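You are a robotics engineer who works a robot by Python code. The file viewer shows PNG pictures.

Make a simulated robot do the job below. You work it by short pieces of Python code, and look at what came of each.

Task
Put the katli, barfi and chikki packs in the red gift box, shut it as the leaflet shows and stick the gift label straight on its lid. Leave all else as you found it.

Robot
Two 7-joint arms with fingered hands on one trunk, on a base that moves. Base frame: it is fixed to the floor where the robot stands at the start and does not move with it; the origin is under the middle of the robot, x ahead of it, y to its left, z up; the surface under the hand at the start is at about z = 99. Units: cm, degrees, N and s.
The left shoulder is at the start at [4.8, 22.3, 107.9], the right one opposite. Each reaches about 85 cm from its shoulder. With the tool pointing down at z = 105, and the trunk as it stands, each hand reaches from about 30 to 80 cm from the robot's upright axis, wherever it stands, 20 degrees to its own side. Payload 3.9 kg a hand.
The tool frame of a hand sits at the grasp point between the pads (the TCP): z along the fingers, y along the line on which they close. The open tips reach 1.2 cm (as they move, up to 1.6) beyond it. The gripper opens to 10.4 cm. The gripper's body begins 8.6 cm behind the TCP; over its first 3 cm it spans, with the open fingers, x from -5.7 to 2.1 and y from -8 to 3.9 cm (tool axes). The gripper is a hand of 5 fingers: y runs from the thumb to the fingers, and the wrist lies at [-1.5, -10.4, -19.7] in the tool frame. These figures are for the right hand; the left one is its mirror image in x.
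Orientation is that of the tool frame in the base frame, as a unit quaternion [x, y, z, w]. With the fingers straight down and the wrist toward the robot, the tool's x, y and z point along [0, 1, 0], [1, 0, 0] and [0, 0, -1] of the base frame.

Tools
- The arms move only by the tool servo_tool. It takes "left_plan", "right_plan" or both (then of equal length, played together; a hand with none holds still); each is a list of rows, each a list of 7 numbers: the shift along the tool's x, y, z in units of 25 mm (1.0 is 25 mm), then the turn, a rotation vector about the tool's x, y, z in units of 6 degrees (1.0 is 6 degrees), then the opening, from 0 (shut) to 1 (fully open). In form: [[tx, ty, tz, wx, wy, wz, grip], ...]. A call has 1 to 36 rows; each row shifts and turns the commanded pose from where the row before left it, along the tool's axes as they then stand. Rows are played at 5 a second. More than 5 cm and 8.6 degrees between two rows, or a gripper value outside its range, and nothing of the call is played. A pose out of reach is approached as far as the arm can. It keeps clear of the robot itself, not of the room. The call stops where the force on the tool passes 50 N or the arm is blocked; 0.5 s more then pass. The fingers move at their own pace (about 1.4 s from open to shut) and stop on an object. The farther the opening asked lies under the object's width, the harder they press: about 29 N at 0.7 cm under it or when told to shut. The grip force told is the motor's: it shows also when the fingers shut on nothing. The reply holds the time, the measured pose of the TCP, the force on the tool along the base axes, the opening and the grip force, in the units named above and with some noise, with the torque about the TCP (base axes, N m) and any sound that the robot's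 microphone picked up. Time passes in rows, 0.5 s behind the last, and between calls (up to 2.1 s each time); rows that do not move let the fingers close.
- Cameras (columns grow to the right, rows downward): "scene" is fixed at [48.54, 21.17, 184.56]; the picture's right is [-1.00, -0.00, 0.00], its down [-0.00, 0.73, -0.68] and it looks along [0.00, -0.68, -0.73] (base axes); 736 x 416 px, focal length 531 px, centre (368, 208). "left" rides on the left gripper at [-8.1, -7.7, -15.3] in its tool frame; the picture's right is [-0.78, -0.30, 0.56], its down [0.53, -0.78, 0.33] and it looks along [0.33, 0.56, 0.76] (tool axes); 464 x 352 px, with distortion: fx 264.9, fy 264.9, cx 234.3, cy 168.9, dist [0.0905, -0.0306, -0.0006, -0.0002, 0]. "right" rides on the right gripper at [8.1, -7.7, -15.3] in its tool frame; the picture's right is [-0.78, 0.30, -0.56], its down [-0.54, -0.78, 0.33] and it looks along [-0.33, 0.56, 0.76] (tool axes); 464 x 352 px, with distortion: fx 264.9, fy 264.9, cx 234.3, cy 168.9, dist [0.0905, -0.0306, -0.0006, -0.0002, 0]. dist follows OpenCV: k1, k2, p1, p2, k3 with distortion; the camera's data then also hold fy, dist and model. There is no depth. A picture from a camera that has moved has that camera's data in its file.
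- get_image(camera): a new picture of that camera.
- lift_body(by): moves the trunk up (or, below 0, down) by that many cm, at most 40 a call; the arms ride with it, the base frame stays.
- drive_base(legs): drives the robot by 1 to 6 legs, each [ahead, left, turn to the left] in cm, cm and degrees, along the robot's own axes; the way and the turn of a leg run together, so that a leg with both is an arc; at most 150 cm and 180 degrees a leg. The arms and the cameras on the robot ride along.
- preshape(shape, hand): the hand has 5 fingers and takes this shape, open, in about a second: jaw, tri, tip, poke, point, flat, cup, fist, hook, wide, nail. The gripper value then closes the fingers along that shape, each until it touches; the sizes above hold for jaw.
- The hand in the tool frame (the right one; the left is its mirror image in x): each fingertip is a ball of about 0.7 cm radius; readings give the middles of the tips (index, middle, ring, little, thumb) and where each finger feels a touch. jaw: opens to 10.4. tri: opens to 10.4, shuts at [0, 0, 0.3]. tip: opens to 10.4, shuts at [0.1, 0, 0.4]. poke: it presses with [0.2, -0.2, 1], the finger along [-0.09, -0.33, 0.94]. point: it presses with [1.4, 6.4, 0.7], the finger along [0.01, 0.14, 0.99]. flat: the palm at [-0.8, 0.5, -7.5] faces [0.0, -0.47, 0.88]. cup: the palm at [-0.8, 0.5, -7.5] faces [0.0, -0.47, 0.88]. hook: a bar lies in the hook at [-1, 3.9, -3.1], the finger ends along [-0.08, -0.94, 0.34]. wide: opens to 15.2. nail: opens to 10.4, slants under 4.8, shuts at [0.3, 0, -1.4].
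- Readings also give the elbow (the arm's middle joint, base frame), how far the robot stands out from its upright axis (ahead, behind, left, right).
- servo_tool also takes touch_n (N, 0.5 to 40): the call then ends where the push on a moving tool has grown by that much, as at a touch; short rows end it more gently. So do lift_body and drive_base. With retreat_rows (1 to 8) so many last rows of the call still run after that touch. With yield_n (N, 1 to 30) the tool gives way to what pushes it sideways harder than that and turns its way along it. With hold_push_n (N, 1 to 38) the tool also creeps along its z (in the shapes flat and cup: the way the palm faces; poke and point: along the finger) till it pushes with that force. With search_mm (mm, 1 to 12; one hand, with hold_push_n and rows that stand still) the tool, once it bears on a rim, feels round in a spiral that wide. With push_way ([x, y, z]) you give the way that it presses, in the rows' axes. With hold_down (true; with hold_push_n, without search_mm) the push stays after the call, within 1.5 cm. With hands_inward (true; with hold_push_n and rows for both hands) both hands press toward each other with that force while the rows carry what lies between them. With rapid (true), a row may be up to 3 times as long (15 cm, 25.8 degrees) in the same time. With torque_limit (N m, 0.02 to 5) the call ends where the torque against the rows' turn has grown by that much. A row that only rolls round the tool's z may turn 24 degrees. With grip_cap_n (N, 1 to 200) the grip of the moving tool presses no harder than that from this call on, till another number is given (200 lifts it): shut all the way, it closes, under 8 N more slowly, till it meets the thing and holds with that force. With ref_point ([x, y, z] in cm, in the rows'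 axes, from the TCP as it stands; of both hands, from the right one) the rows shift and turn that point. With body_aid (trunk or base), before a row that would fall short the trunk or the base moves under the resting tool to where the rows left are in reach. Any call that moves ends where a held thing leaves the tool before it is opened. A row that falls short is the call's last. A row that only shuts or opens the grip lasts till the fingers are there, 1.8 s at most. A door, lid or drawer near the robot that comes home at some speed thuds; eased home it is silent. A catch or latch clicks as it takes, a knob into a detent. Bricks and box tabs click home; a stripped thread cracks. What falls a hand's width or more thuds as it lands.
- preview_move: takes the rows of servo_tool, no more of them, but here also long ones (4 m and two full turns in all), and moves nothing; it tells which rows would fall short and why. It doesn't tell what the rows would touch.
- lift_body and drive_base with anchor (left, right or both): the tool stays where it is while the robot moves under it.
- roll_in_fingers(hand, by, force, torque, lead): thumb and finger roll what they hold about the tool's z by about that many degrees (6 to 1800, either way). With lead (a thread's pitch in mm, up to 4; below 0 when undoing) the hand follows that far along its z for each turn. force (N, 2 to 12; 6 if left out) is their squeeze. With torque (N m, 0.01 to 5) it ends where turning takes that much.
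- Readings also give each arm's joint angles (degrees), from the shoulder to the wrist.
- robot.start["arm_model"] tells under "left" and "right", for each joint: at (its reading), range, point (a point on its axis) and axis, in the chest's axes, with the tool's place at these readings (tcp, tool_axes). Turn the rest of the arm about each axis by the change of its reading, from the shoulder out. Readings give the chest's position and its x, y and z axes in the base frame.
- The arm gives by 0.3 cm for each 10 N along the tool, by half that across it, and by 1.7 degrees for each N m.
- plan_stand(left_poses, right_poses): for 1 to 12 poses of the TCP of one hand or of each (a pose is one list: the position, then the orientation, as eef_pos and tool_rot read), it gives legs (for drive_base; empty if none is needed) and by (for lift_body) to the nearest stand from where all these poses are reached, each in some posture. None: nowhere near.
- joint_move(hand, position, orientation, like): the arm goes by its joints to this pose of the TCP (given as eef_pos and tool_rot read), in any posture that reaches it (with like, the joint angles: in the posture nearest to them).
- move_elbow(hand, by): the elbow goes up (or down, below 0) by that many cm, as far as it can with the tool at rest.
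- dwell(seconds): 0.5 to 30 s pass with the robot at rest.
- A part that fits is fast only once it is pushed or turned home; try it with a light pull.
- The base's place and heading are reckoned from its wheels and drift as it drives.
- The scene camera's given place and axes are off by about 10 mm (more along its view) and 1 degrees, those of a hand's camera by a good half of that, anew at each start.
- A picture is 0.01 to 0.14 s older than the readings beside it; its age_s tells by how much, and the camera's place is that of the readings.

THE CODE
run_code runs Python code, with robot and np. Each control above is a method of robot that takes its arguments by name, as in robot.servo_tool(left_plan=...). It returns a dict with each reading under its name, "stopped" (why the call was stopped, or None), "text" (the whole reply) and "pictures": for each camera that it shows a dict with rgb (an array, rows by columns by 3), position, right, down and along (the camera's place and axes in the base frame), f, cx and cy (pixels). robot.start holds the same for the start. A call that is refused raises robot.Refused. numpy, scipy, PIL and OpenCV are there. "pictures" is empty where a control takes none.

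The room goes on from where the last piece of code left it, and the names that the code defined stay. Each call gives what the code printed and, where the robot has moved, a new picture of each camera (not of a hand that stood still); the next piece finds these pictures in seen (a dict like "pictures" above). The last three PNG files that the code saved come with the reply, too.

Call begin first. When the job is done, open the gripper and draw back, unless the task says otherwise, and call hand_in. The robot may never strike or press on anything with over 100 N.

Request:
begin()

```text
The code runs in /workdir/runs/start0.
time_s: 0.0
left_eef_pos: [48.98, -1.59, 118.13]
left_tool_rot: [0.707, 0.707, 0.0, -0.002]
left_contact_force: [-0.4, 1.0, -0.6]
left_moment: [0.0, 0.0, 0.02]
left_gripper_width: 10.37
left_gripper_force: 0.1
left_shape: jaw
left_fingertips: [[-0.68, 5.77, 0.23], [1.1, 5.9, 0.37], [2.78, 5.98, 0.0], [4.34, 5.71, -1.94], [0.03, -5.84, 0.15]]
left_joint angles: [117.8, 6.9, -58.5, 81.9, 67.3, -115.2, 65.2]
left_elbow: [35.12, 24.6, 120.23]
right_eef_pos: [38.2, -45.66, 121.93]
right_tool_rot: [0.707, 0.708, 0.0, -0.002]
right_contact_force: [1.0, 0.1, 0.6]
right_moment: [0.0, 0.05, 0.03]
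right_gripper_width: 10.35
right_gripper_force: 0.1
right_shape: jaw
right_fingertips: [[0.55, 5.85, 0.33], [-1.06, 5.9, 0.44], [-2.83, 5.9, -0.04], [-4.31, 5.76, -1.87], [-0.1, -5.88, 0.18]]
right_joint angles: [133.4, 71.7, -63.6, 88.7, 88.9, -115.3, 16.6]
right_elbow: [14.04, -52.83, 115.61]
trunk travel left (down, up): [-20.0, 19.1]
robot x, y, heading: [0.18, -0.34, 0.2]
stands out: [56.6, 41.5, 31.7, 59.5]
chest position: [0.9, -0.25, 108.25]
chest axes: [[0.9912, 0.0003, -0.1325], [0.0, 1.0, 0.0022], [0.1325, -0.0021, 0.9912]]
at 0 s; pictures: scene, right, left
```

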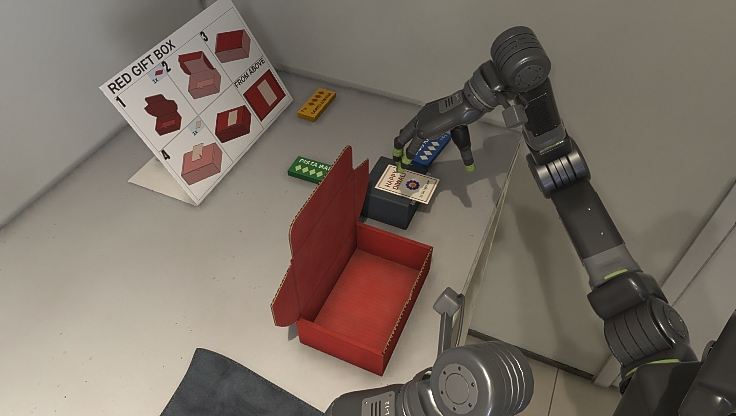

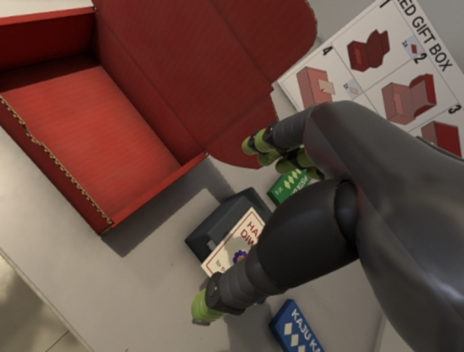

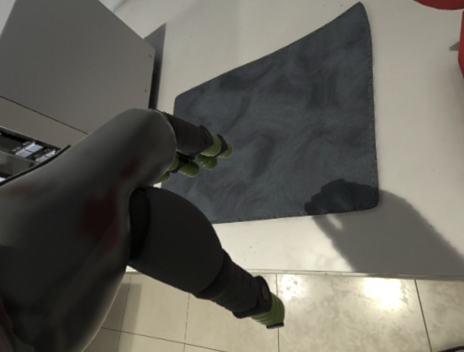

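```python
from PIL import Image
import cv2, json
print(robot.start.keys())
for k,v in robot.start['pictures'].items():
    print(k, {a:b for a,b in v.items() if a!='rgb'})
def crop(img,x0,y0,x1,y1,s,name):
    im=Image.fromarray(img[y0:y1,x0:x1]).resize(((x1-x0)*s,(y1-y0)*s),Image.BICUBIC); im.save(name)
sc=robot.start['pictures']['scene']['rgb']
crop(sc,90,0,310,210,5,'a.png')
crop(sc,270,70,490,240,5,'b.png')
crop(sc,250,130,480,390,4,'c.png')
print(robot.start['arm_model'])
```

```text
dict_keys(['stopped', 'text', 'time_s', 'left_eef_pos', 'left_tool_rot', 'left_contact_force', 'left_moment', 'left_gripper_width', 'left_gripper_force', 'left_shape', 'left_fingertips', 'left_joint angles', 'left_elbow', 'right_eef_pos', 'right_tool_rot', 'right_contact_force', 'right_moment', 'right_gripper_width', 'right_gripper_force', 'right_shape', 'right_fingertips', 'right_joint angles', 'right_elbow', 'trunk travel left (down, up)', 'robot x, y, heading', 'stands out', 'chest position', 'chest axes', 'pictures', 'arm_model'])
scene {'position': array([ 48.54,  21.17, 184.56]), 'right': array([-1.    , -0.0022,  0.    ]), 'down': array([-0.0016,  0.7339, -0.6792]), 'along': array([ 0.0015, -0.6792, -0.7339]), 'f': 531.2, 'cx': 368.0, 'cy': 208.0, 'age_s': 0.099}
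right {'position': array([ 30.62, -37.56, 137.29]), 'right': array([ 0.2957, -0.777 ,  0.5556]), 'down': array([-0.7765, -0.5343, -0.334 ]), 'along': array([ 0.5565, -0.3327, -0.7613]), 'f': 264.9, 'cx': 234.3, 'cy': 168.9, 'fy': 264.9, 'dist': array([ 0.0905, -0.0306, -0.0006, -0.0002,  0.    ]), 'model': 'radial', 'age_s': 0.041}
left {'position': array([ 41.47,  -9.75, 133.26]), 'right': array([-0.2951, -0.7762, -0.5571]), 'down': array([-0.7786,  0.5334, -0.3306]), 'along': array([ 0.5538,  0.3362, -0.7618]), 'f': 264.9, 'cx': 234.3, 'cy': 168.9, 'fy': 264.9, 'dist': array([ 0.0905, -0.0306, -0.0006, -0.0002,  0.    ]), 'model': 'radial', 'age_s': 0.026}
{'left': {'at': [117.84, 6.9, -58.47, 81.9, 67.33, -115.21, 65.24], 'range': [[-66.0, 170.0], [-23.0, 147.0], [-147.0, 147.0], [2.0, 144.0], [-164.0, 164.0], [-115.0, 115.0], [-172.0, 172.0]], 'point': [[3.86, 15.59, 0.02], [3.86, 22.54, 0.0], [12.48, 23.73, 4.57], [32.29, 24.81, 16.24], [33.79, 17.35, 22.55], [33.18, 0.5, 34.32], [37.05, 0.49, 30.4]], 'axis': [[-0.0003, -1.0, 0.0021], [-0.4681, 0.002, 0.8837], [-0.8773, -0.1209, -0.4645], [0.4544, -0.5209, -0.7227], [0.0295, 0.8196, -0.5722], [-0.6464, -0.421, -0.6363], [-0.7023, 0.0025, 0.7118]], 'slides': [False, False, False, False, False, False, False], 'tcp': [46.15, -1.06, 16.16], 'tool_axes': [[0.0, 1.0, -0.0034], [0.9912, 0.0004, 0.1325], [0.1325, -0.0034, -0.9912]]}, 'right': {'at': [133.39, 71.72, -63.63, 88.72, 88.95, -115.27, 16.62], 'range': [[-66.0, 170.0], [-23.0, 147.0], [-147.0, 147.0], [2.0, 144.0], [-164.0, 164.0], [-115.0, 115.0], [-172.0, 172.0]], 'point': [[3.85, -15.12, 0.08], [3.85, -22.07, 0.1], [6.08, -31.4, 2.24], [11.92, -52.6, 9.04], [15.43, -51.98, 18.26], [21.94, -46.6, 37.01], [25.81, -46.62, 33.09]], 'axis': [[-0.0003, -1.0, 0.0021],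 [0.6879, -0.0017, -0.7258], [0.2273, -0.9492, 0.2178], [-0.9225, -0.1383, 0.3603], [0.3169, 0.2615, 0.9117], [0.2033, -0.9576, 0.204], [0.7024, -0.0025, -0.7117]], 'slides': [False, False, False, False, False, False, False], 'tcp': [34.91, -45.17, 18.84], 'tool_axes': [[0.0002, 1.0, -0.0033], [0.9912, 0.0002, 0.1327], [0.1327, -0.0033, -0.9912]]}}
at 0 s; pictures: a.png, b.png, c.png
```

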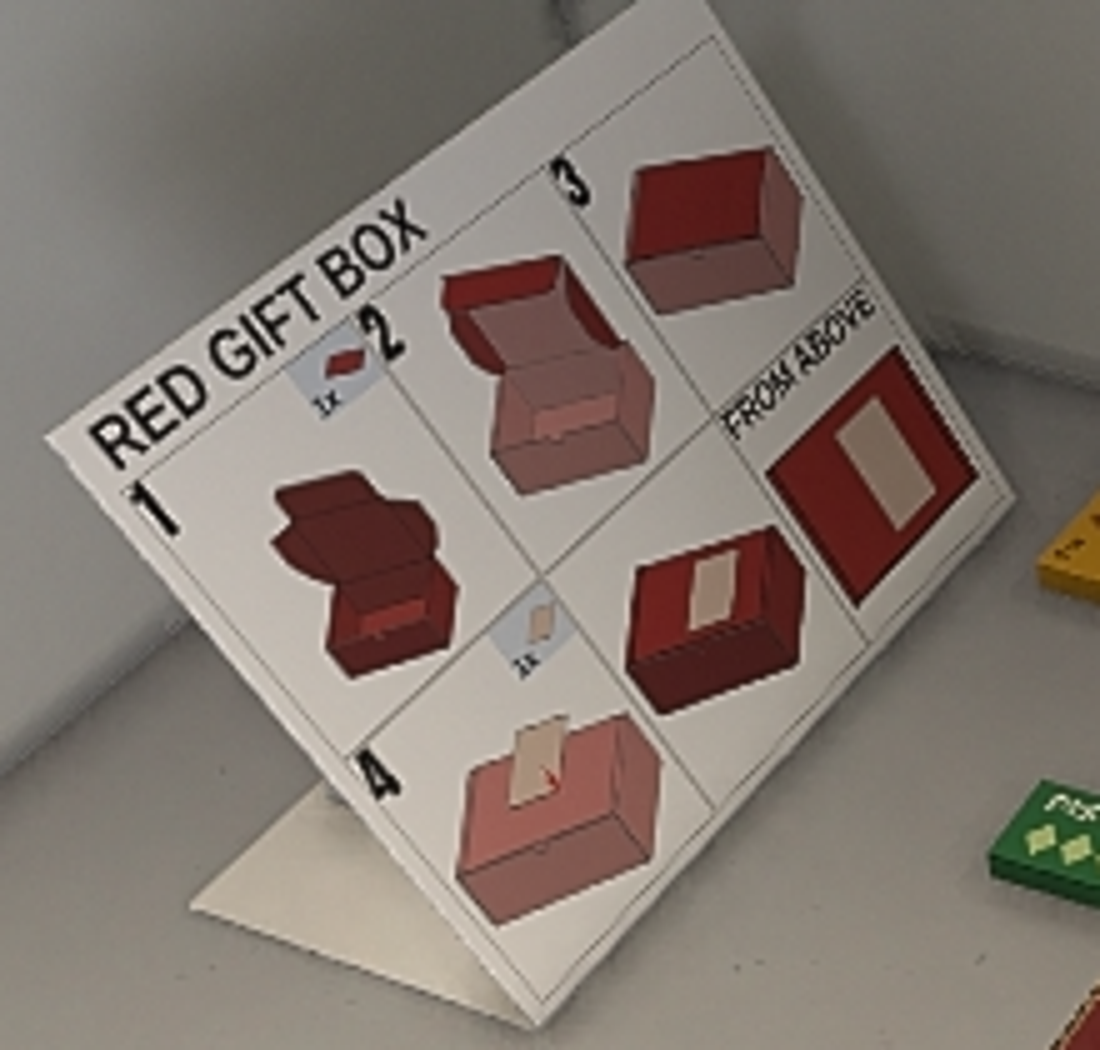

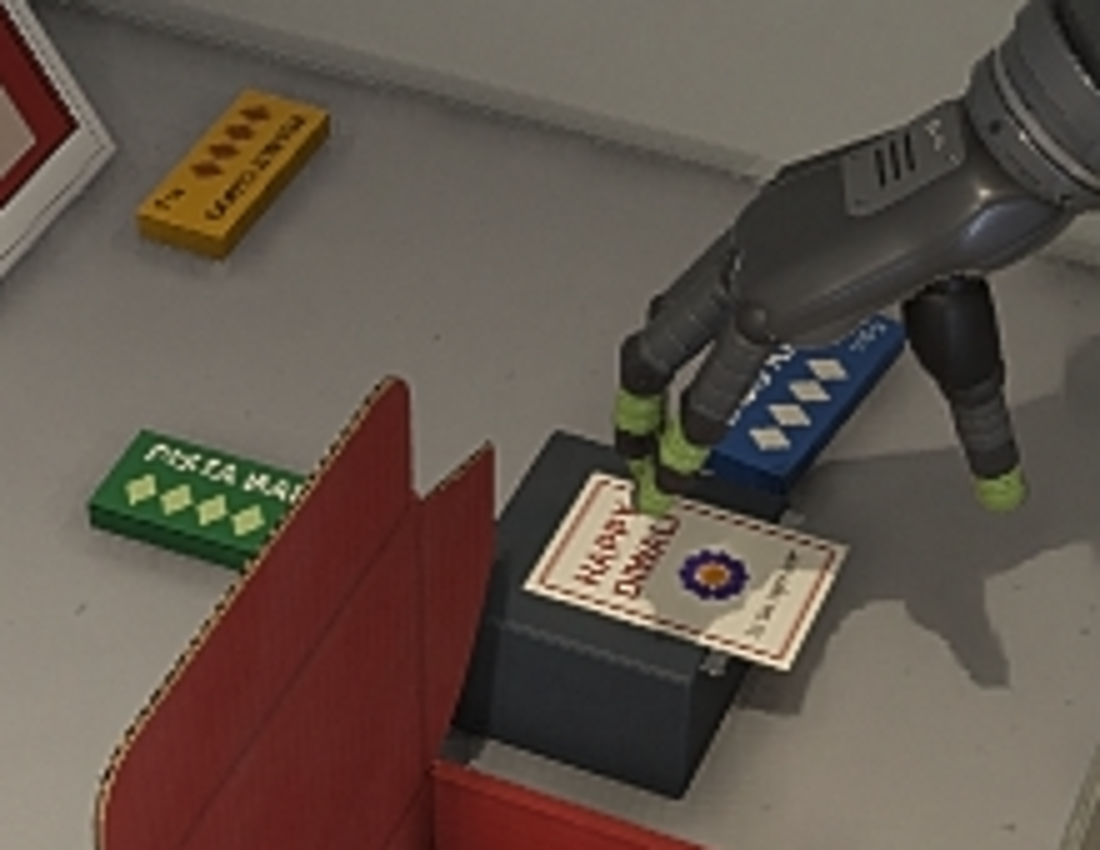

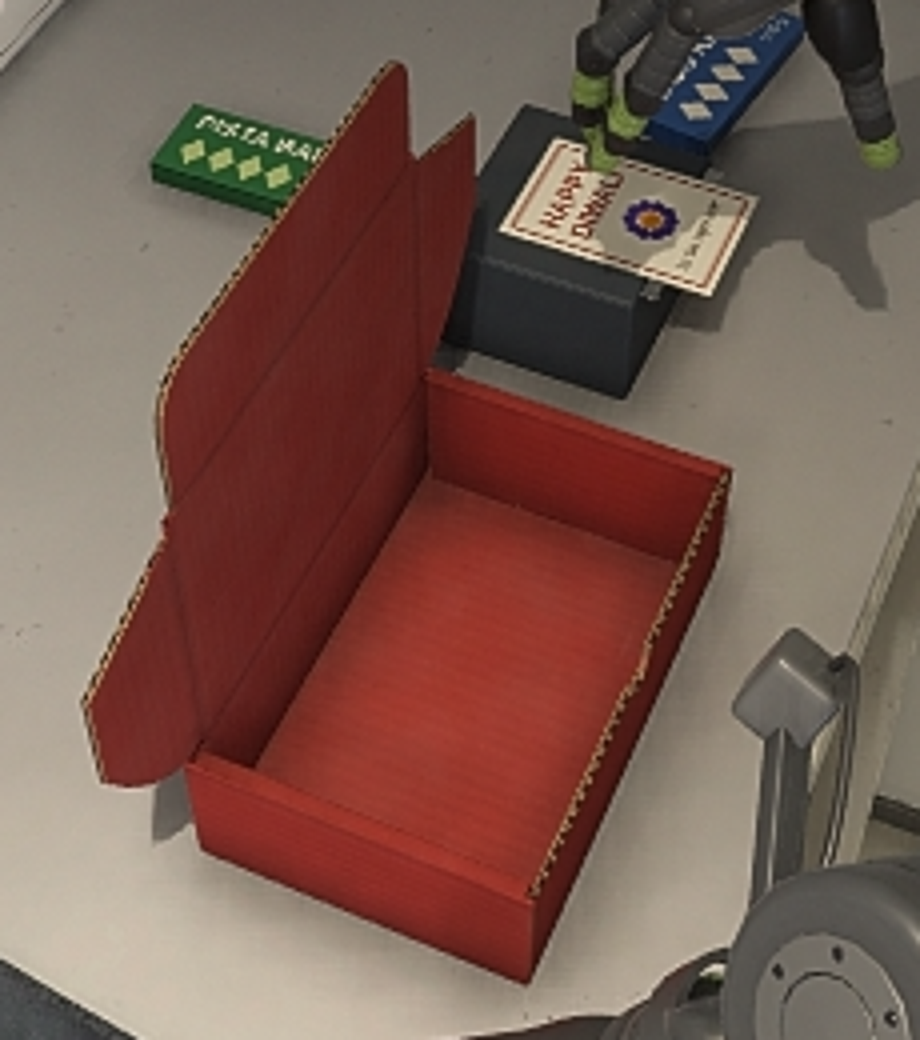

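```python
from scipy.spatial.transform import Rotation as Rot
from scipy.optimize import least_squares
np.set_printoptions(precision=2,suppress=True,linewidth=160)
def ray(c,u,v):
    x=(u-c['cx'])/c['f']; y=(v-c['cy'])/c.get('fy',c['f'])
    if 'dist' in c:
        K=np.array([[c['f'],0,c['cx']],[0,c['fy'],c['cy']],[0,0,1.]])
        x,y=cv2.undistortPoints(np.array([[[u,v]]],float),K,np.array(c['dist']))[0,0]
    d=x*np.array(c['right'])+y*np.array(c['down'])+np.array(c['along'])
    return np.array(c['position'],float),d/np.linalg.norm(d)
def onz(c,u,v,z):
    o,d=ray(c,u,v); return o+d*(z-o[2])/d[2]
def proj(c,P):
    P=np.atleast_2d(np.array(P,float))-np.array(c['position'])
    X=P@np.array(c['right']);Y=P@np.array(c['down']);Z=P@np.array(c['along'])
    x=X/Z;y=Y/Z
    if 'dist' in c:
        k1,k2,p1,p2,k3=c['dist']; r2=x*x+y*y; s=1+k1*r2+k2*r2*r2+k3*r2**3
        x,y=x*s+2*p1*x*y+p2*(r2+2*x*x), y*s+p1*(r2+2*y*y)+2*p2*x*y
    return np.stack([x*c['f']+c['cx'],y*c.get('fy',c['f'])+c['cy']],1)
def tri(obs):
    A=np.zeros((3,3));b=np.zeros(3);rs=[]
    for c,u,v in obs:
        o,d=ray(c,u,v);M=np.eye(3)-np.outer(d,d);A+=M;b+=M@o;rs.append((o,M))
    p=np.linalg.solve(A,b)
    return p,np.array([np.linalg.norm(M@(p-o)) for o,M in rs])
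S0=robot.start['pictures']['scene'];R0=robot.start['pictures']['right'];L0=robot.start['pictures']['left']
def cc(x,y): return (250+x/4,130+y/4)
def cb(x,y): return (270+x/5,70+y/5)
print('box bottom',[onz(S0,*cc(*p),99) for p in [(203,850),(528,983),(433,475)]])
for z in (104,105,106):
    print(z,[onz(S0,*cc(*p),z) for p in [(188,762),(533,903),(732,470),(427,370)]])
print('chikki',[onz(S0,*cb(*p),100.5) for p in [(138,212),(222,235),(330,112),(245,90)]])
print('barfi',[onz(S0,*cb(*p),100.5) for p in [(90,503),(143,430)]])
print('katli',[onz(S0,*cb(*p),100.5) for p in [(712,452),(785,472),(905,325)]])
print('table edge',[onz(S0,*p,99) for p in [(525,130),(490,225),(452,345)]])
print('leaflet',[onz(S0,*p,99) for p in [(197,205),(293,99),(128,181)]])
crop(R0['rgb'],0,0,464,352,3,'a.png')
```

```text
box bottom [array([ 60.6, -25.4,  99. ]), array([ 46.25, -19.2 ,  99.  ]), array([ 50.69, -46.63,  99.  ])]
104 [array([ 60.91, -26.88, 104.  ]), array([ 46.13, -20.31, 104.  ]), array([ 36.11, -43.01, 104.  ]), array([ 50.96, -49.4 , 104.  ])]
105 [array([ 60.76, -26.28, 105.  ]), array([ 46.16, -19.79, 105.  ]), array([ 36.27, -42.21, 105.  ]), array([ 50.93, -48.52, 105.  ])]
106 [array([ 60.61, -25.68, 106.  ]), array([ 46.19, -19.28, 106.  ]), array([ 36.42, -41.41, 106.  ]), array([ 50.9 , -47.65, 106.  ])]
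chikki [array([ 67.  , -90.28, 100.5 ]), array([ 62.52, -88.37, 100.5 ]), array([ 57.45, -99.13, 100.5 ]), array([  62.17, -101.17,  100.5 ])]
barfi [array([ 67.19, -68.34, 100.5 ]), array([ 65.2 , -73.39, 100.5 ])]
katli [array([ 38.31, -71.9 , 100.5 ]), array([ 34.97, -70.52, 100.5 ]), array([ 28.26, -81.24, 100.5 ])]
table edge [array([  8.9 , -85.09,  99.  ]), array([ 22.7 , -53.13,  99.  ]), array([ 33.76, -24.97,  99.  ])]
leaflet [array([ 86.44, -58.83,  99.  ]), array([ 69.12, -98.2 ,  99.  ]), array([104.01, -66.36,  99.  ])]
at 0 s; pictures: a.png
```

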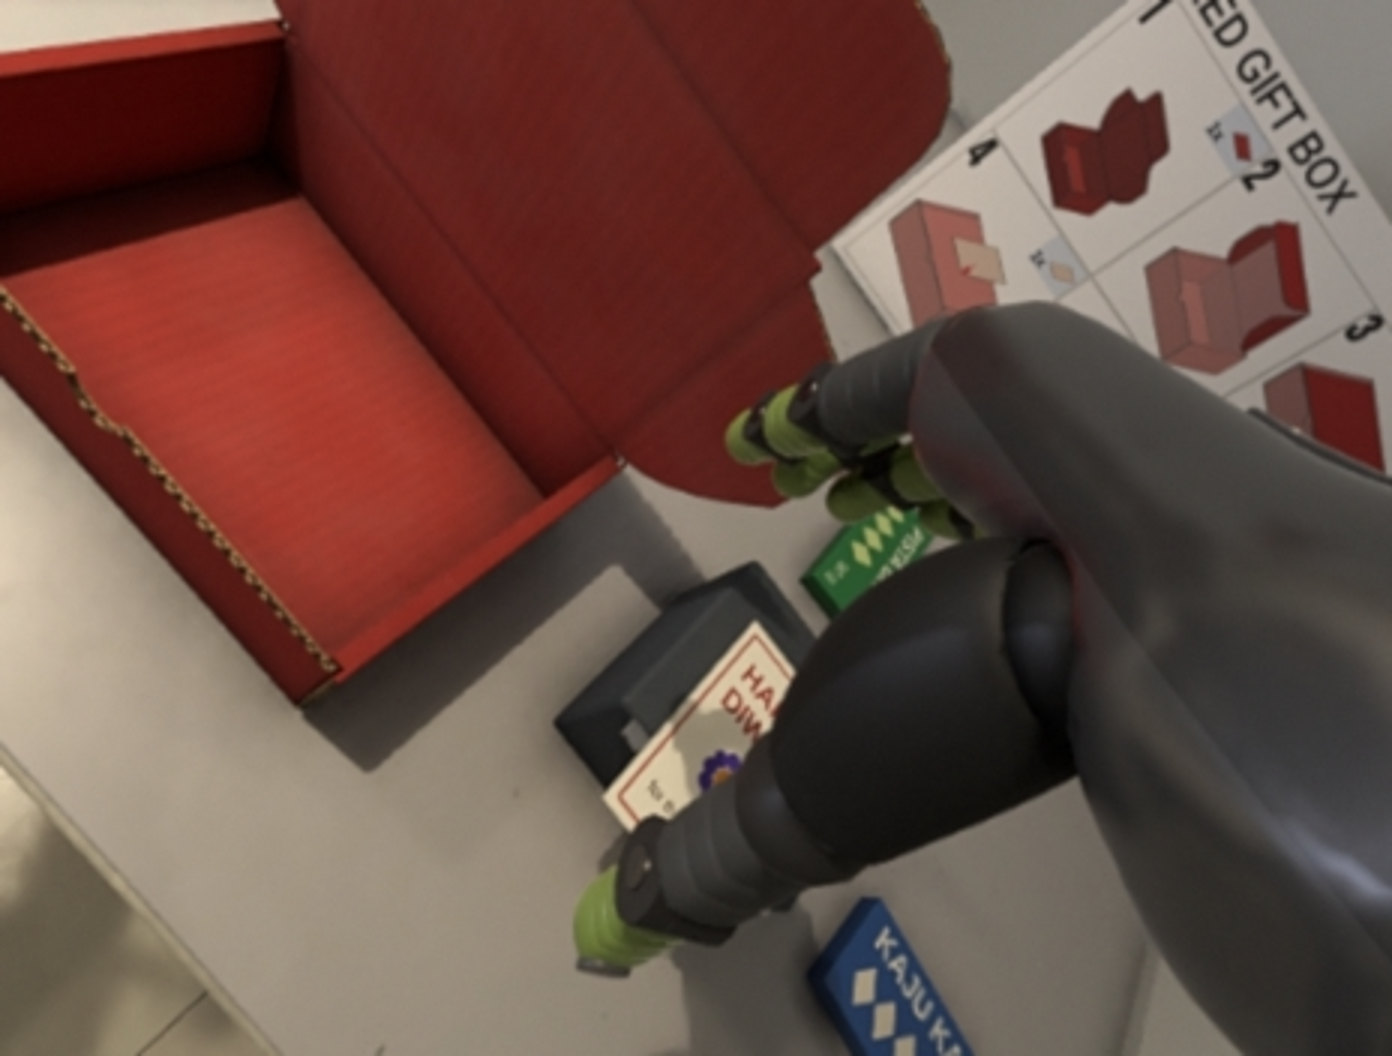

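```python
import time
ST={'last':robot.start}
def upd(r):
    ST['last']={**ST['last'],**r}; return r
def pose(h):
    r=ST['last']; return np.array(r[h+'_eef_pos'],float),Rot.from_quat(r[h+'_tool_rot'])
GR={'left':1.0,'right':1.0}
TH=np.radians(-22.7)
EA=np.array([np.cos(TH),np.sin(TH),0]);EB=np.array([-np.sin(TH),np.cos(TH),0]);EZ=np.array([0,0,1.])
def W(a,b,z): return a*EA+b*EB+z*EZ
def T(p): p=np.array(p,float); return np.array([p@EA,p@EB,p@EZ]).T
RD=Rot.from_matrix(np.array([[0,1,0],[1,0,0],[0,0,-1.]]).T)
def ori(yaw=0,pitch=0,roll=0):
    # table frame: yaw about up; pitch>0 swings the finger tips forward; roll about the heading
    return Rot.from_euler('z',np.degrees(TH)+yaw,degrees=True)*Rot.from_euler('x',roll,degrees=True)*Rot.from_euler('y',-pitch,degrees=True)*RD
def rows_between(p0,R0_,p1,R1,g0,g1,step=2.5,astep=6,n=None):
    rv=(R0_.inv()*R1).as_rotvec()
    if n is None: n=max(1,int(np.ceil(max(np.linalg.norm(p1-p0)/step,np.degrees(np.linalg.norm(rv))/astep)-1e-6)))
    rows=[];Rc=R0_
    for i in range(n):
        d=Rc.inv().apply((p1-p0)/n)
        rows.append([*(d/2.5),*(np.degrees(rv)/n/6),float(g0+(g1-g0)*(i+1)/n)])
        Rc=Rc*Rot.from_rotvec(rv/n)
    return [[float(x) for x in r] for r in rows]
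def plan(h,wps,step=2.5,astep=6,start=None):
    p,R=pose(h) if start is None else start;g=GR[h];rows=[]
    for w in wps:
        p1=p if w[0] is None else np.array(w[0],float);R1=R if len(w)<2 or w[1] is None else w[1];g1=g if len(w)<3 or w[2] is None else w[2]
        rows+=rows_between(p,R,p1,R1,g,g1,step,astep);p,R,g=p1,R1,g1
    return rows
def rep(h,r=None):
    r=ST['last'];p,R=pose(h)
    print(h,'T',T(p),'z',T(R.apply([0,0,1])),'y',T(R.apply([0,1,0])),'F',T(r[h+'_contact_force']),'w',r[h+'_gripper_width'],'gf',r[h+'_gripper_force'],'q',np.round(r[h+'_joint angles']),'el',T(r[h+'_elbow']),'stop',r.get('stopped'))
def extra(r):
    known=('time_s','left_','right_','trunk','robot x','stands','chest')
    for l in r['text'].split('\n'):
        if not l.startswith(known) or 'touch' in l: print('  >',l)
def go(h,wps,step=2.5,astep=6,quiet=False,**kw):
    rows=plan(h,wps,step,astep)
    for i in range(0,len(rows),36):
        r=upd(robot.servo_tool(**{h+'_plan':rows[i:i+36]},**kw))
        GR[h]=rows[i:i+36][-1][6]
        if not quiet: extra(r)
        if r['stopped']: break
    if not quiet: rep(h)
    return r
def prev(h,wps):
    rows=plan(h,wps,step=10,astep=25)
    r=robot.preview_move(**{h+'_plan':rows}); print(r['text']); return r
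def snap(c):
    r=robot.get_image(camera=c); return r['pictures'][c]
def PS(p,R): return [float(x) for x in list(p)+list(R.as_quat())]
for nm,p in dict(box=[48.5,-33.5,99],chikki=[62.2,-94.7,100],barfi=[60.5,-68.5,100],katli=[33.3,-76.5,100],e1=[8.9,-85.09,99],e2=[33.76,-24.97,99]).items(): print(nm,T(p))
print('wall',[T(onz(S0,*p,99)) for p in [(330,83),(420,106),(520,131)]])
print(robot.plan_stand(right_poses=[PS([62.2,-94.7,100],ori(0,0)),PS([48.5,-33.5,103],ori(0,0))])['text'])
print(robot.plan_stand(right_poses=[PS([62.2,-94.7,100],ori(0,25)),PS([48.5,-33.5,103],ori(0,0))])['text'])
```

```text
box [ 57.67 -12.19  99.  ]
chikki [ 93.93 -63.36 100.  ]
barfi [ 82.25 -39.85 100.  ]
katli [ 60.24 -57.72 100.  ]
e1 [ 41.05 -75.06  99.  ]
e2 [ 40.78 -10.01  99.  ]
wall [array([ 95.69, -74.63,  99.  ]), array([ 68.93, -74.29,  99.  ]), array([ 42.13, -74.18,  99.  ])]
legs: [[22.5, -30.0, 0.0]]
by: 10.0
legs: [[7.5, -30.0, 0.0]]
by: 0.0
at 0 s; pictures: scene
```

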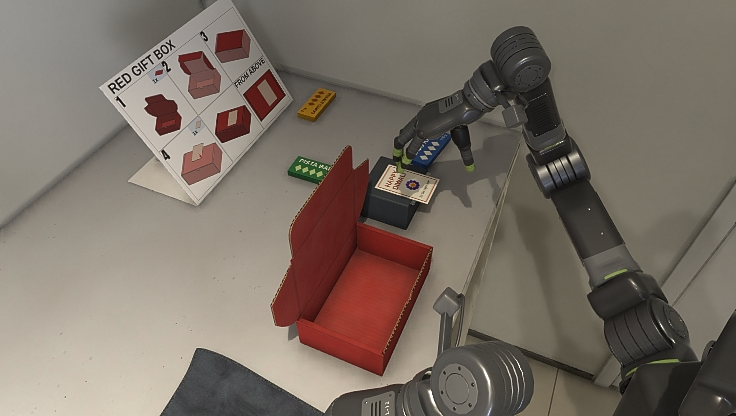

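```python
rep('right');rep('left')
prev('right',[(W(50,-27,136),ori(-15,0))])
r=go('right',[(W(50,-27,136),ori(-15,0))])
R1=snap('right')
r=go('left',[(W(40,22,134),ori(0,0))])
```

```text
right T [ 52.86 -27.38 121.93] z [-0.  0. -1.] y [ 0.92  0.39 -0.  ] F [0.88 0.48 0.6 ] w 10.35 gf 0.1 q [ 133.   72.  -64.   89.   89. -115.   17.] el [ 33.34 -43.32 115.61] stop None
left T [ 45.8   17.43 118.13] z [-0.  0. -1.] y [ 0.92  0.39 -0.  ] F [-0.75  0.77 -0.6 ] w 10.37 gf 0.1 q [ 118.    7.  -58.   82.   67. -115.   65.] el [ 22.91  36.25 120.23] stop None
right hand would fall short: row 2 (row 2: joint 1, 6 at its end (1 is at the shoulder); short by 6.0 cm and 16.0 degrees; another posture of the arm reaches the last pose; with body_aid the robot looks for a place from which the rows are in reach)
right fingertips at the last pose, as now bent (base frame): [[40.5, -47.1, 136.0], [39.5, -48.5, 135.9], [38.5, -49.9, 136.3], [37.4, -50.9, 138.2], [30.9, -40.5, 136.0]]
  > right hand out of reach, approached as far as the arm can: row 5 (row 5: joint 1, 6 at its end (1 is at the shoulder); short by 1.9 cm and 5.0 degrees)
  > right joints allow a turn about the tool's z of: [0.0, -70.0]
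right T [ 51.11 -27.08 130.25] z [ 0.    0.01 -1.  ] y [1.   0.02 0.  ] F [ 0.   0.  -0.5] w 10.35 gf 0.1 q [ 169.   60. -102.   78.   91. -116.   32.] el [ 29.58 -41.49 124.88] stop None
  > left joints allow a turn about the tool's z of: [60.0, -70.0]
left T [ 39.94  22.05 134.03] z [ 0.  0. -1.] y [1. 0. 0.] F [ 0.35 -0.07 -0.1 ] w 10.37 gf 0.0 q [ 142.   14.  -67.   59.   95. -106.   31.] el [ 13.62  36.76 131.11] stop None
at 5 s; pictures: scene, right, left
```

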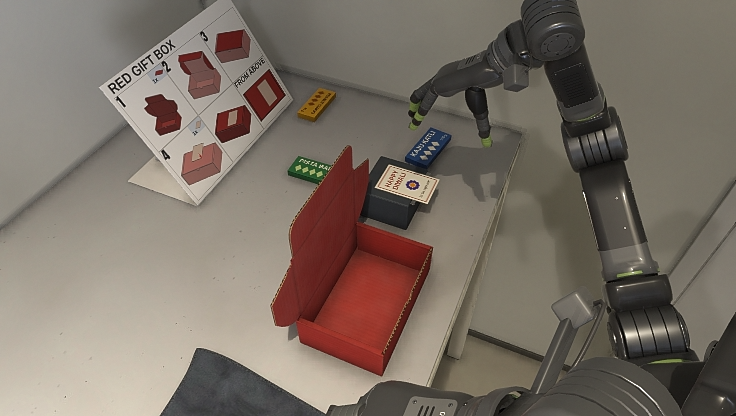

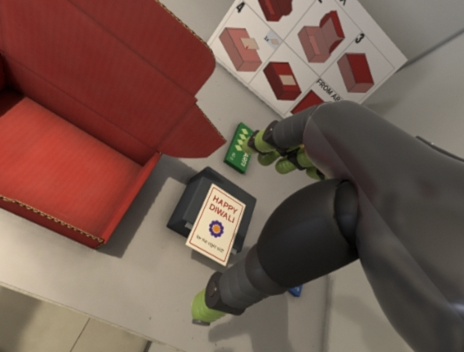

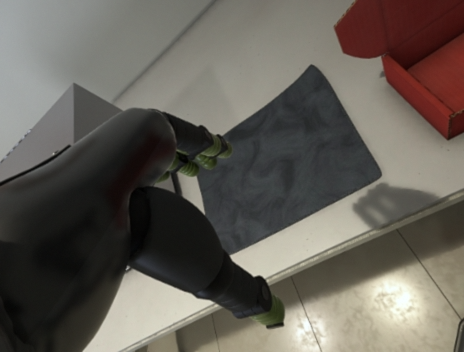

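```python
r=upd(robot.lift_body(by=12));print(r['text'])
R2=snap('right');L2=snap('left');S2=snap('scene')
for pit in (0,8):
    print(robot.plan_stand(right_poses=[PS(W(94,-63.4,100),ori(0,pit))])['text'])
```

```text
time_s: 6.9
left_eef_pos: [45.24, 5.13, 146.07]
left_tool_rot: [0.831, 0.556, 0.0, 0.001]
left_contact_force: [0.3, 0.9, 0.6]
left_moment: [-0.02, 0.01, 0.0]
left_gripper_width: 10.37
left_gripper_force: 0.0
left_shape: jaw
left_fingertips: [[-0.68, 5.77, 0.23], [1.1, 5.9, 0.37], [2.78, 5.98, 0.0], [4.34, 5.71, -1.94], [0.03, -5.84, 0.15]]
left_joint angles: [126.0, 7.2, -46.2, 53.7, 72.1, -115.0, 24.8]
left_elbow: [27.69, 25.02, 140.55]
right_eef_pos: [36.64, -44.68, 142.27]
right_tool_rot: [0.828, 0.561, 0.004, 0.0]
right_contact_force: [-0.9, -0.4, -0.5]
right_moment: [0.0, 0.03, 0.0]
right_gripper_width: 10.35
right_gripper_force: 0.0
right_shape: jaw
right_fingertips: [[0.55, 5.85, 0.33], [-1.06, 5.9, 0.44], [-2.83, 5.9, -0.04], [-4.31, 5.76, -1.87], [-0.1, -5.88, 0.18]]
right_joint angles: [153.3, 58.3, -94.2, 75.6, 86.0, -115.0, 31.0]
right_elbow: [10.51, -49.08, 136.91]
trunk travel left (down, up): [-32.0, 7.1]
robot x, y, heading: [0.18, -0.34, 0.2]
stands out: [53.2, 35.6, 32.7, 55.8]
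chest position: [-2.33, -0.08, 120.57]
chest axes: [[0.9998, 0.0001, -0.0213], [0.0, 1.0, 0.0017], [0.0213, -0.0017, 0.9998]]
legs: [[22.5, -30.0, 0.0]]
by: 0.0
legs: [[15.0, -30.0, 0.0]]
by: 0.0
at 7 s; pictures: scene, right, left
```

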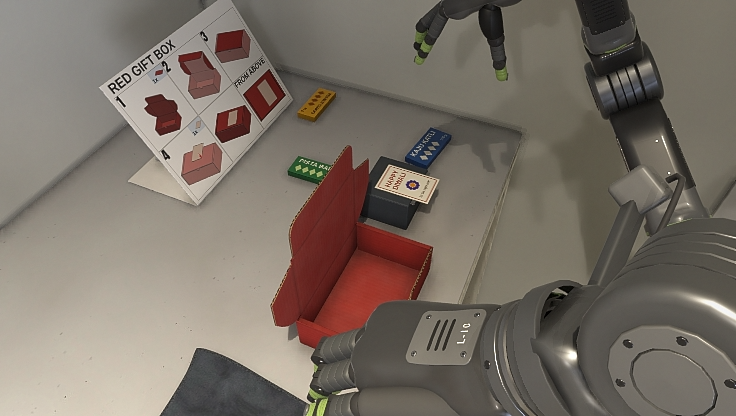

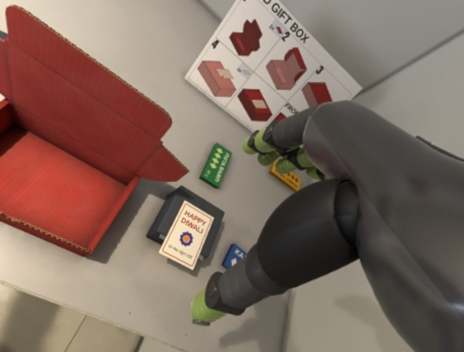

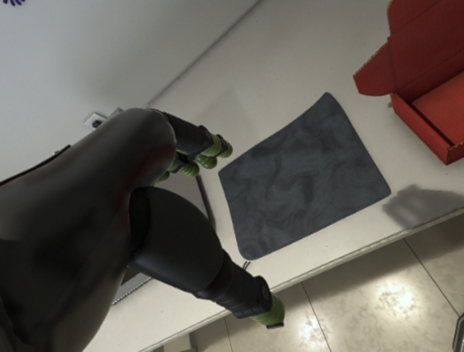

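```python
V={'S0':S0,'R0':R0,'L0':L0,'R1':R1,'R2':R2,'L2':L2,'S2':S2}
r=go('left',[(W(45,8,128),ori(-35,15))])
V['L3']=snap('left')
r=go('right',[(W(50,-36,124),ori(25,20))])
V['R3']=snap('right')
```

```text
> left joints allow a turn about the tool's z of: [90.0, -130.0]
left T [ 44.93   7.81 127.94] z [ 0.21 -0.15 -0.97] y [ 0.79 -0.56  0.26] F [ 0.48  0.42 -0.1 ] w 10.39 gf 0.0 q [ 98.  12. -54.  92.  78. -79.  22.] el [ 20.67  38.18 125.77] stop None
  > right joints allow a turn about the tool's z of: [70.0, -90.0]
right T [ 50.03 -36.12 124.17] z [ 0.31  0.14 -0.94] y [0.85 0.39 0.34] F [-0.01  0.54 -0.6 ] w 10.35 gf 0.1 q [145. 105. -90. 109.  91. -87.   2.] el [ 18.79 -50.81 114.91] stop None
at 12 s; pictures: scene, right, left
```

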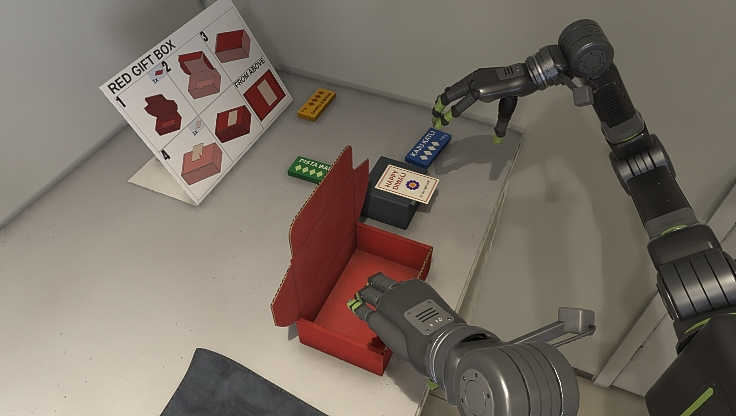

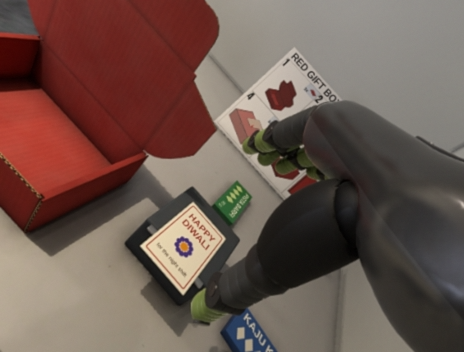

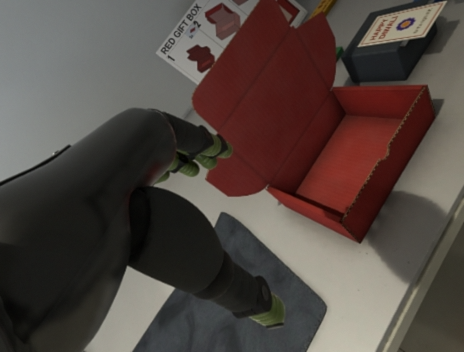

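```python
from PIL import ImageDraw
def zoom(c,x0,y0,x1,y1,s,name,pts=None,lines=None,gamma=0.75,tick=20):
    img=c['rgb'];H,Wd=img.shape[:2]
    x0=int(max(0,x0));y0=int(max(0,y0));x1=int(min(Wd,x1));y1=int(min(H,y1))
    a=(255*(img[y0:y1,x0:x1]/255.)**gamma).astype(np.uint8)
    im=Image.fromarray(a).resize(((x1-x0)*s,(y1-y0)*s),Image.BICUBIC);d=ImageDraw.Draw(im)
    f=lambda u,v:((u-x0+.5)*s,(v-y0+.5)*s)
    if tick:
        for u in range(-(-x0//tick)*tick,x1,tick):
            X,_=f(u,0);d.line([X,0,X,6],fill=(0,255,255));d.text((X+2,6),str(u),fill=(0,255,255))
        for v in range(-(-y0//tick)*tick,y1,tick):
            _,Y=f(0,v);d.line([0,Y,6,Y],fill=(0,255,255));d.text((8,Y-5),str(v),fill=(0,255,255))
    if pts is not None:
        for u,v in proj(c,pts):
            X,Y=f(u,v);d.ellipse([X-3,Y-3,X+3,Y+3],outline=(0,255,0))
    if lines is not None:
        for L in lines:
            L=np.array(L);Q=np.concatenate([np.linspace(L[i],L[i+1],8) for i in range(len(L)-1)])
            d.line([f(u,v) for u,v in proj(c,Q)],fill=(0,255,255),width=1)
    im.save(name)
zoom(V['L3'],180,0,464,260,4,'a.png')
zoom(V['R3'],0,0,280,320,4,'b.png')
zoom(V['R1'],0,0,280,300,4,'c.png')
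```

```text
at 12 s; pictures: a.png, b.png, c.png
```

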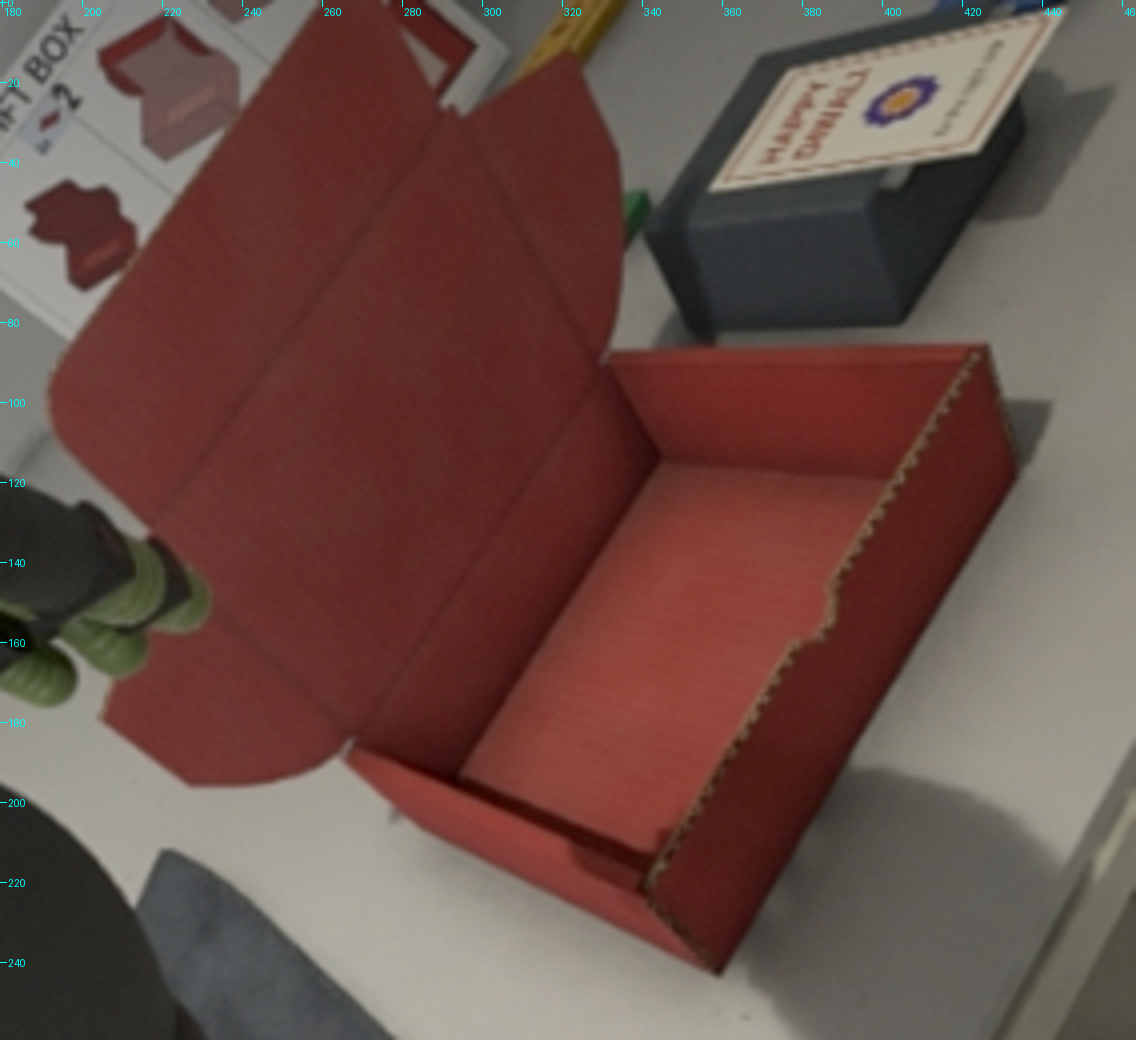

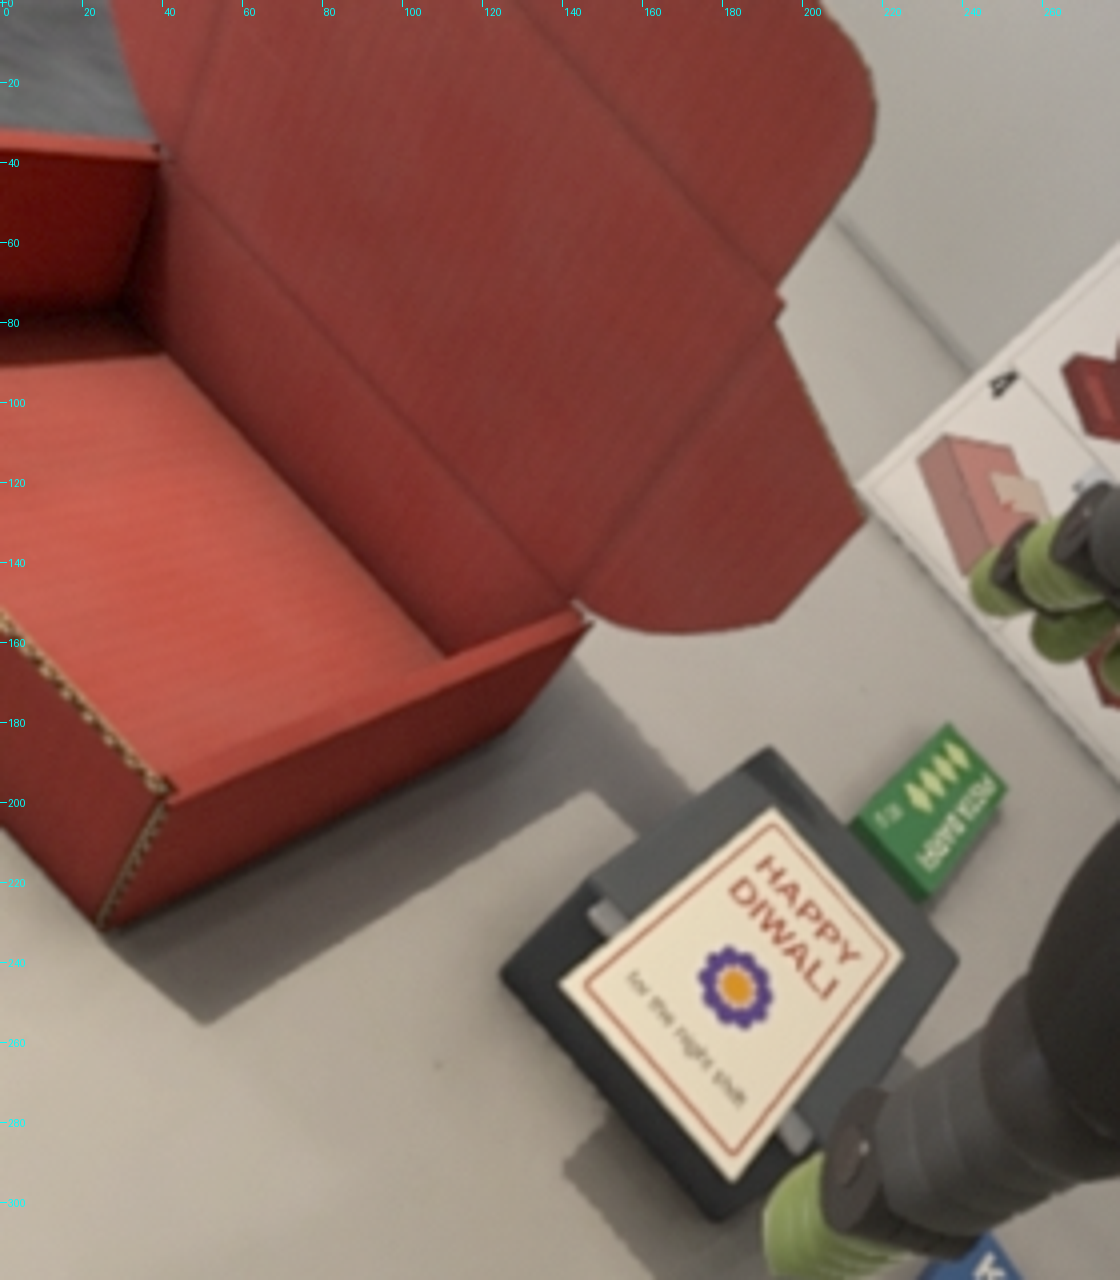

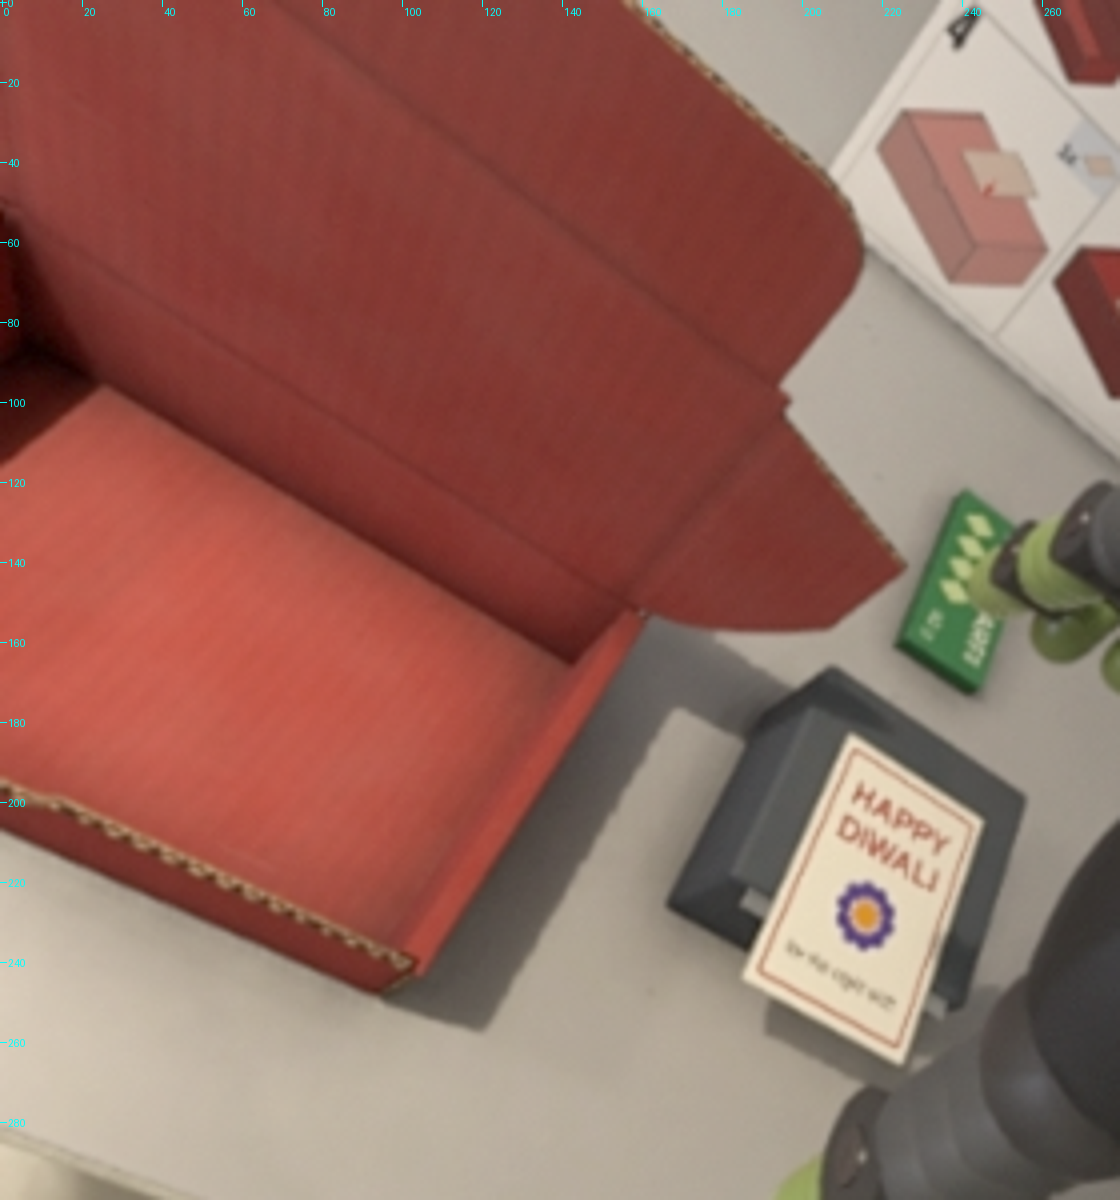

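```python
zoom(V['R2'],0,0,320,300,4,'a.png')
zoom(V['S2'],260,70,470,250,6,'b.png')
zoom(V['S0'],260,200,460,390,6,'c.png')
```

```text
at 12 s; pictures: a.png, b.png, c.png
```

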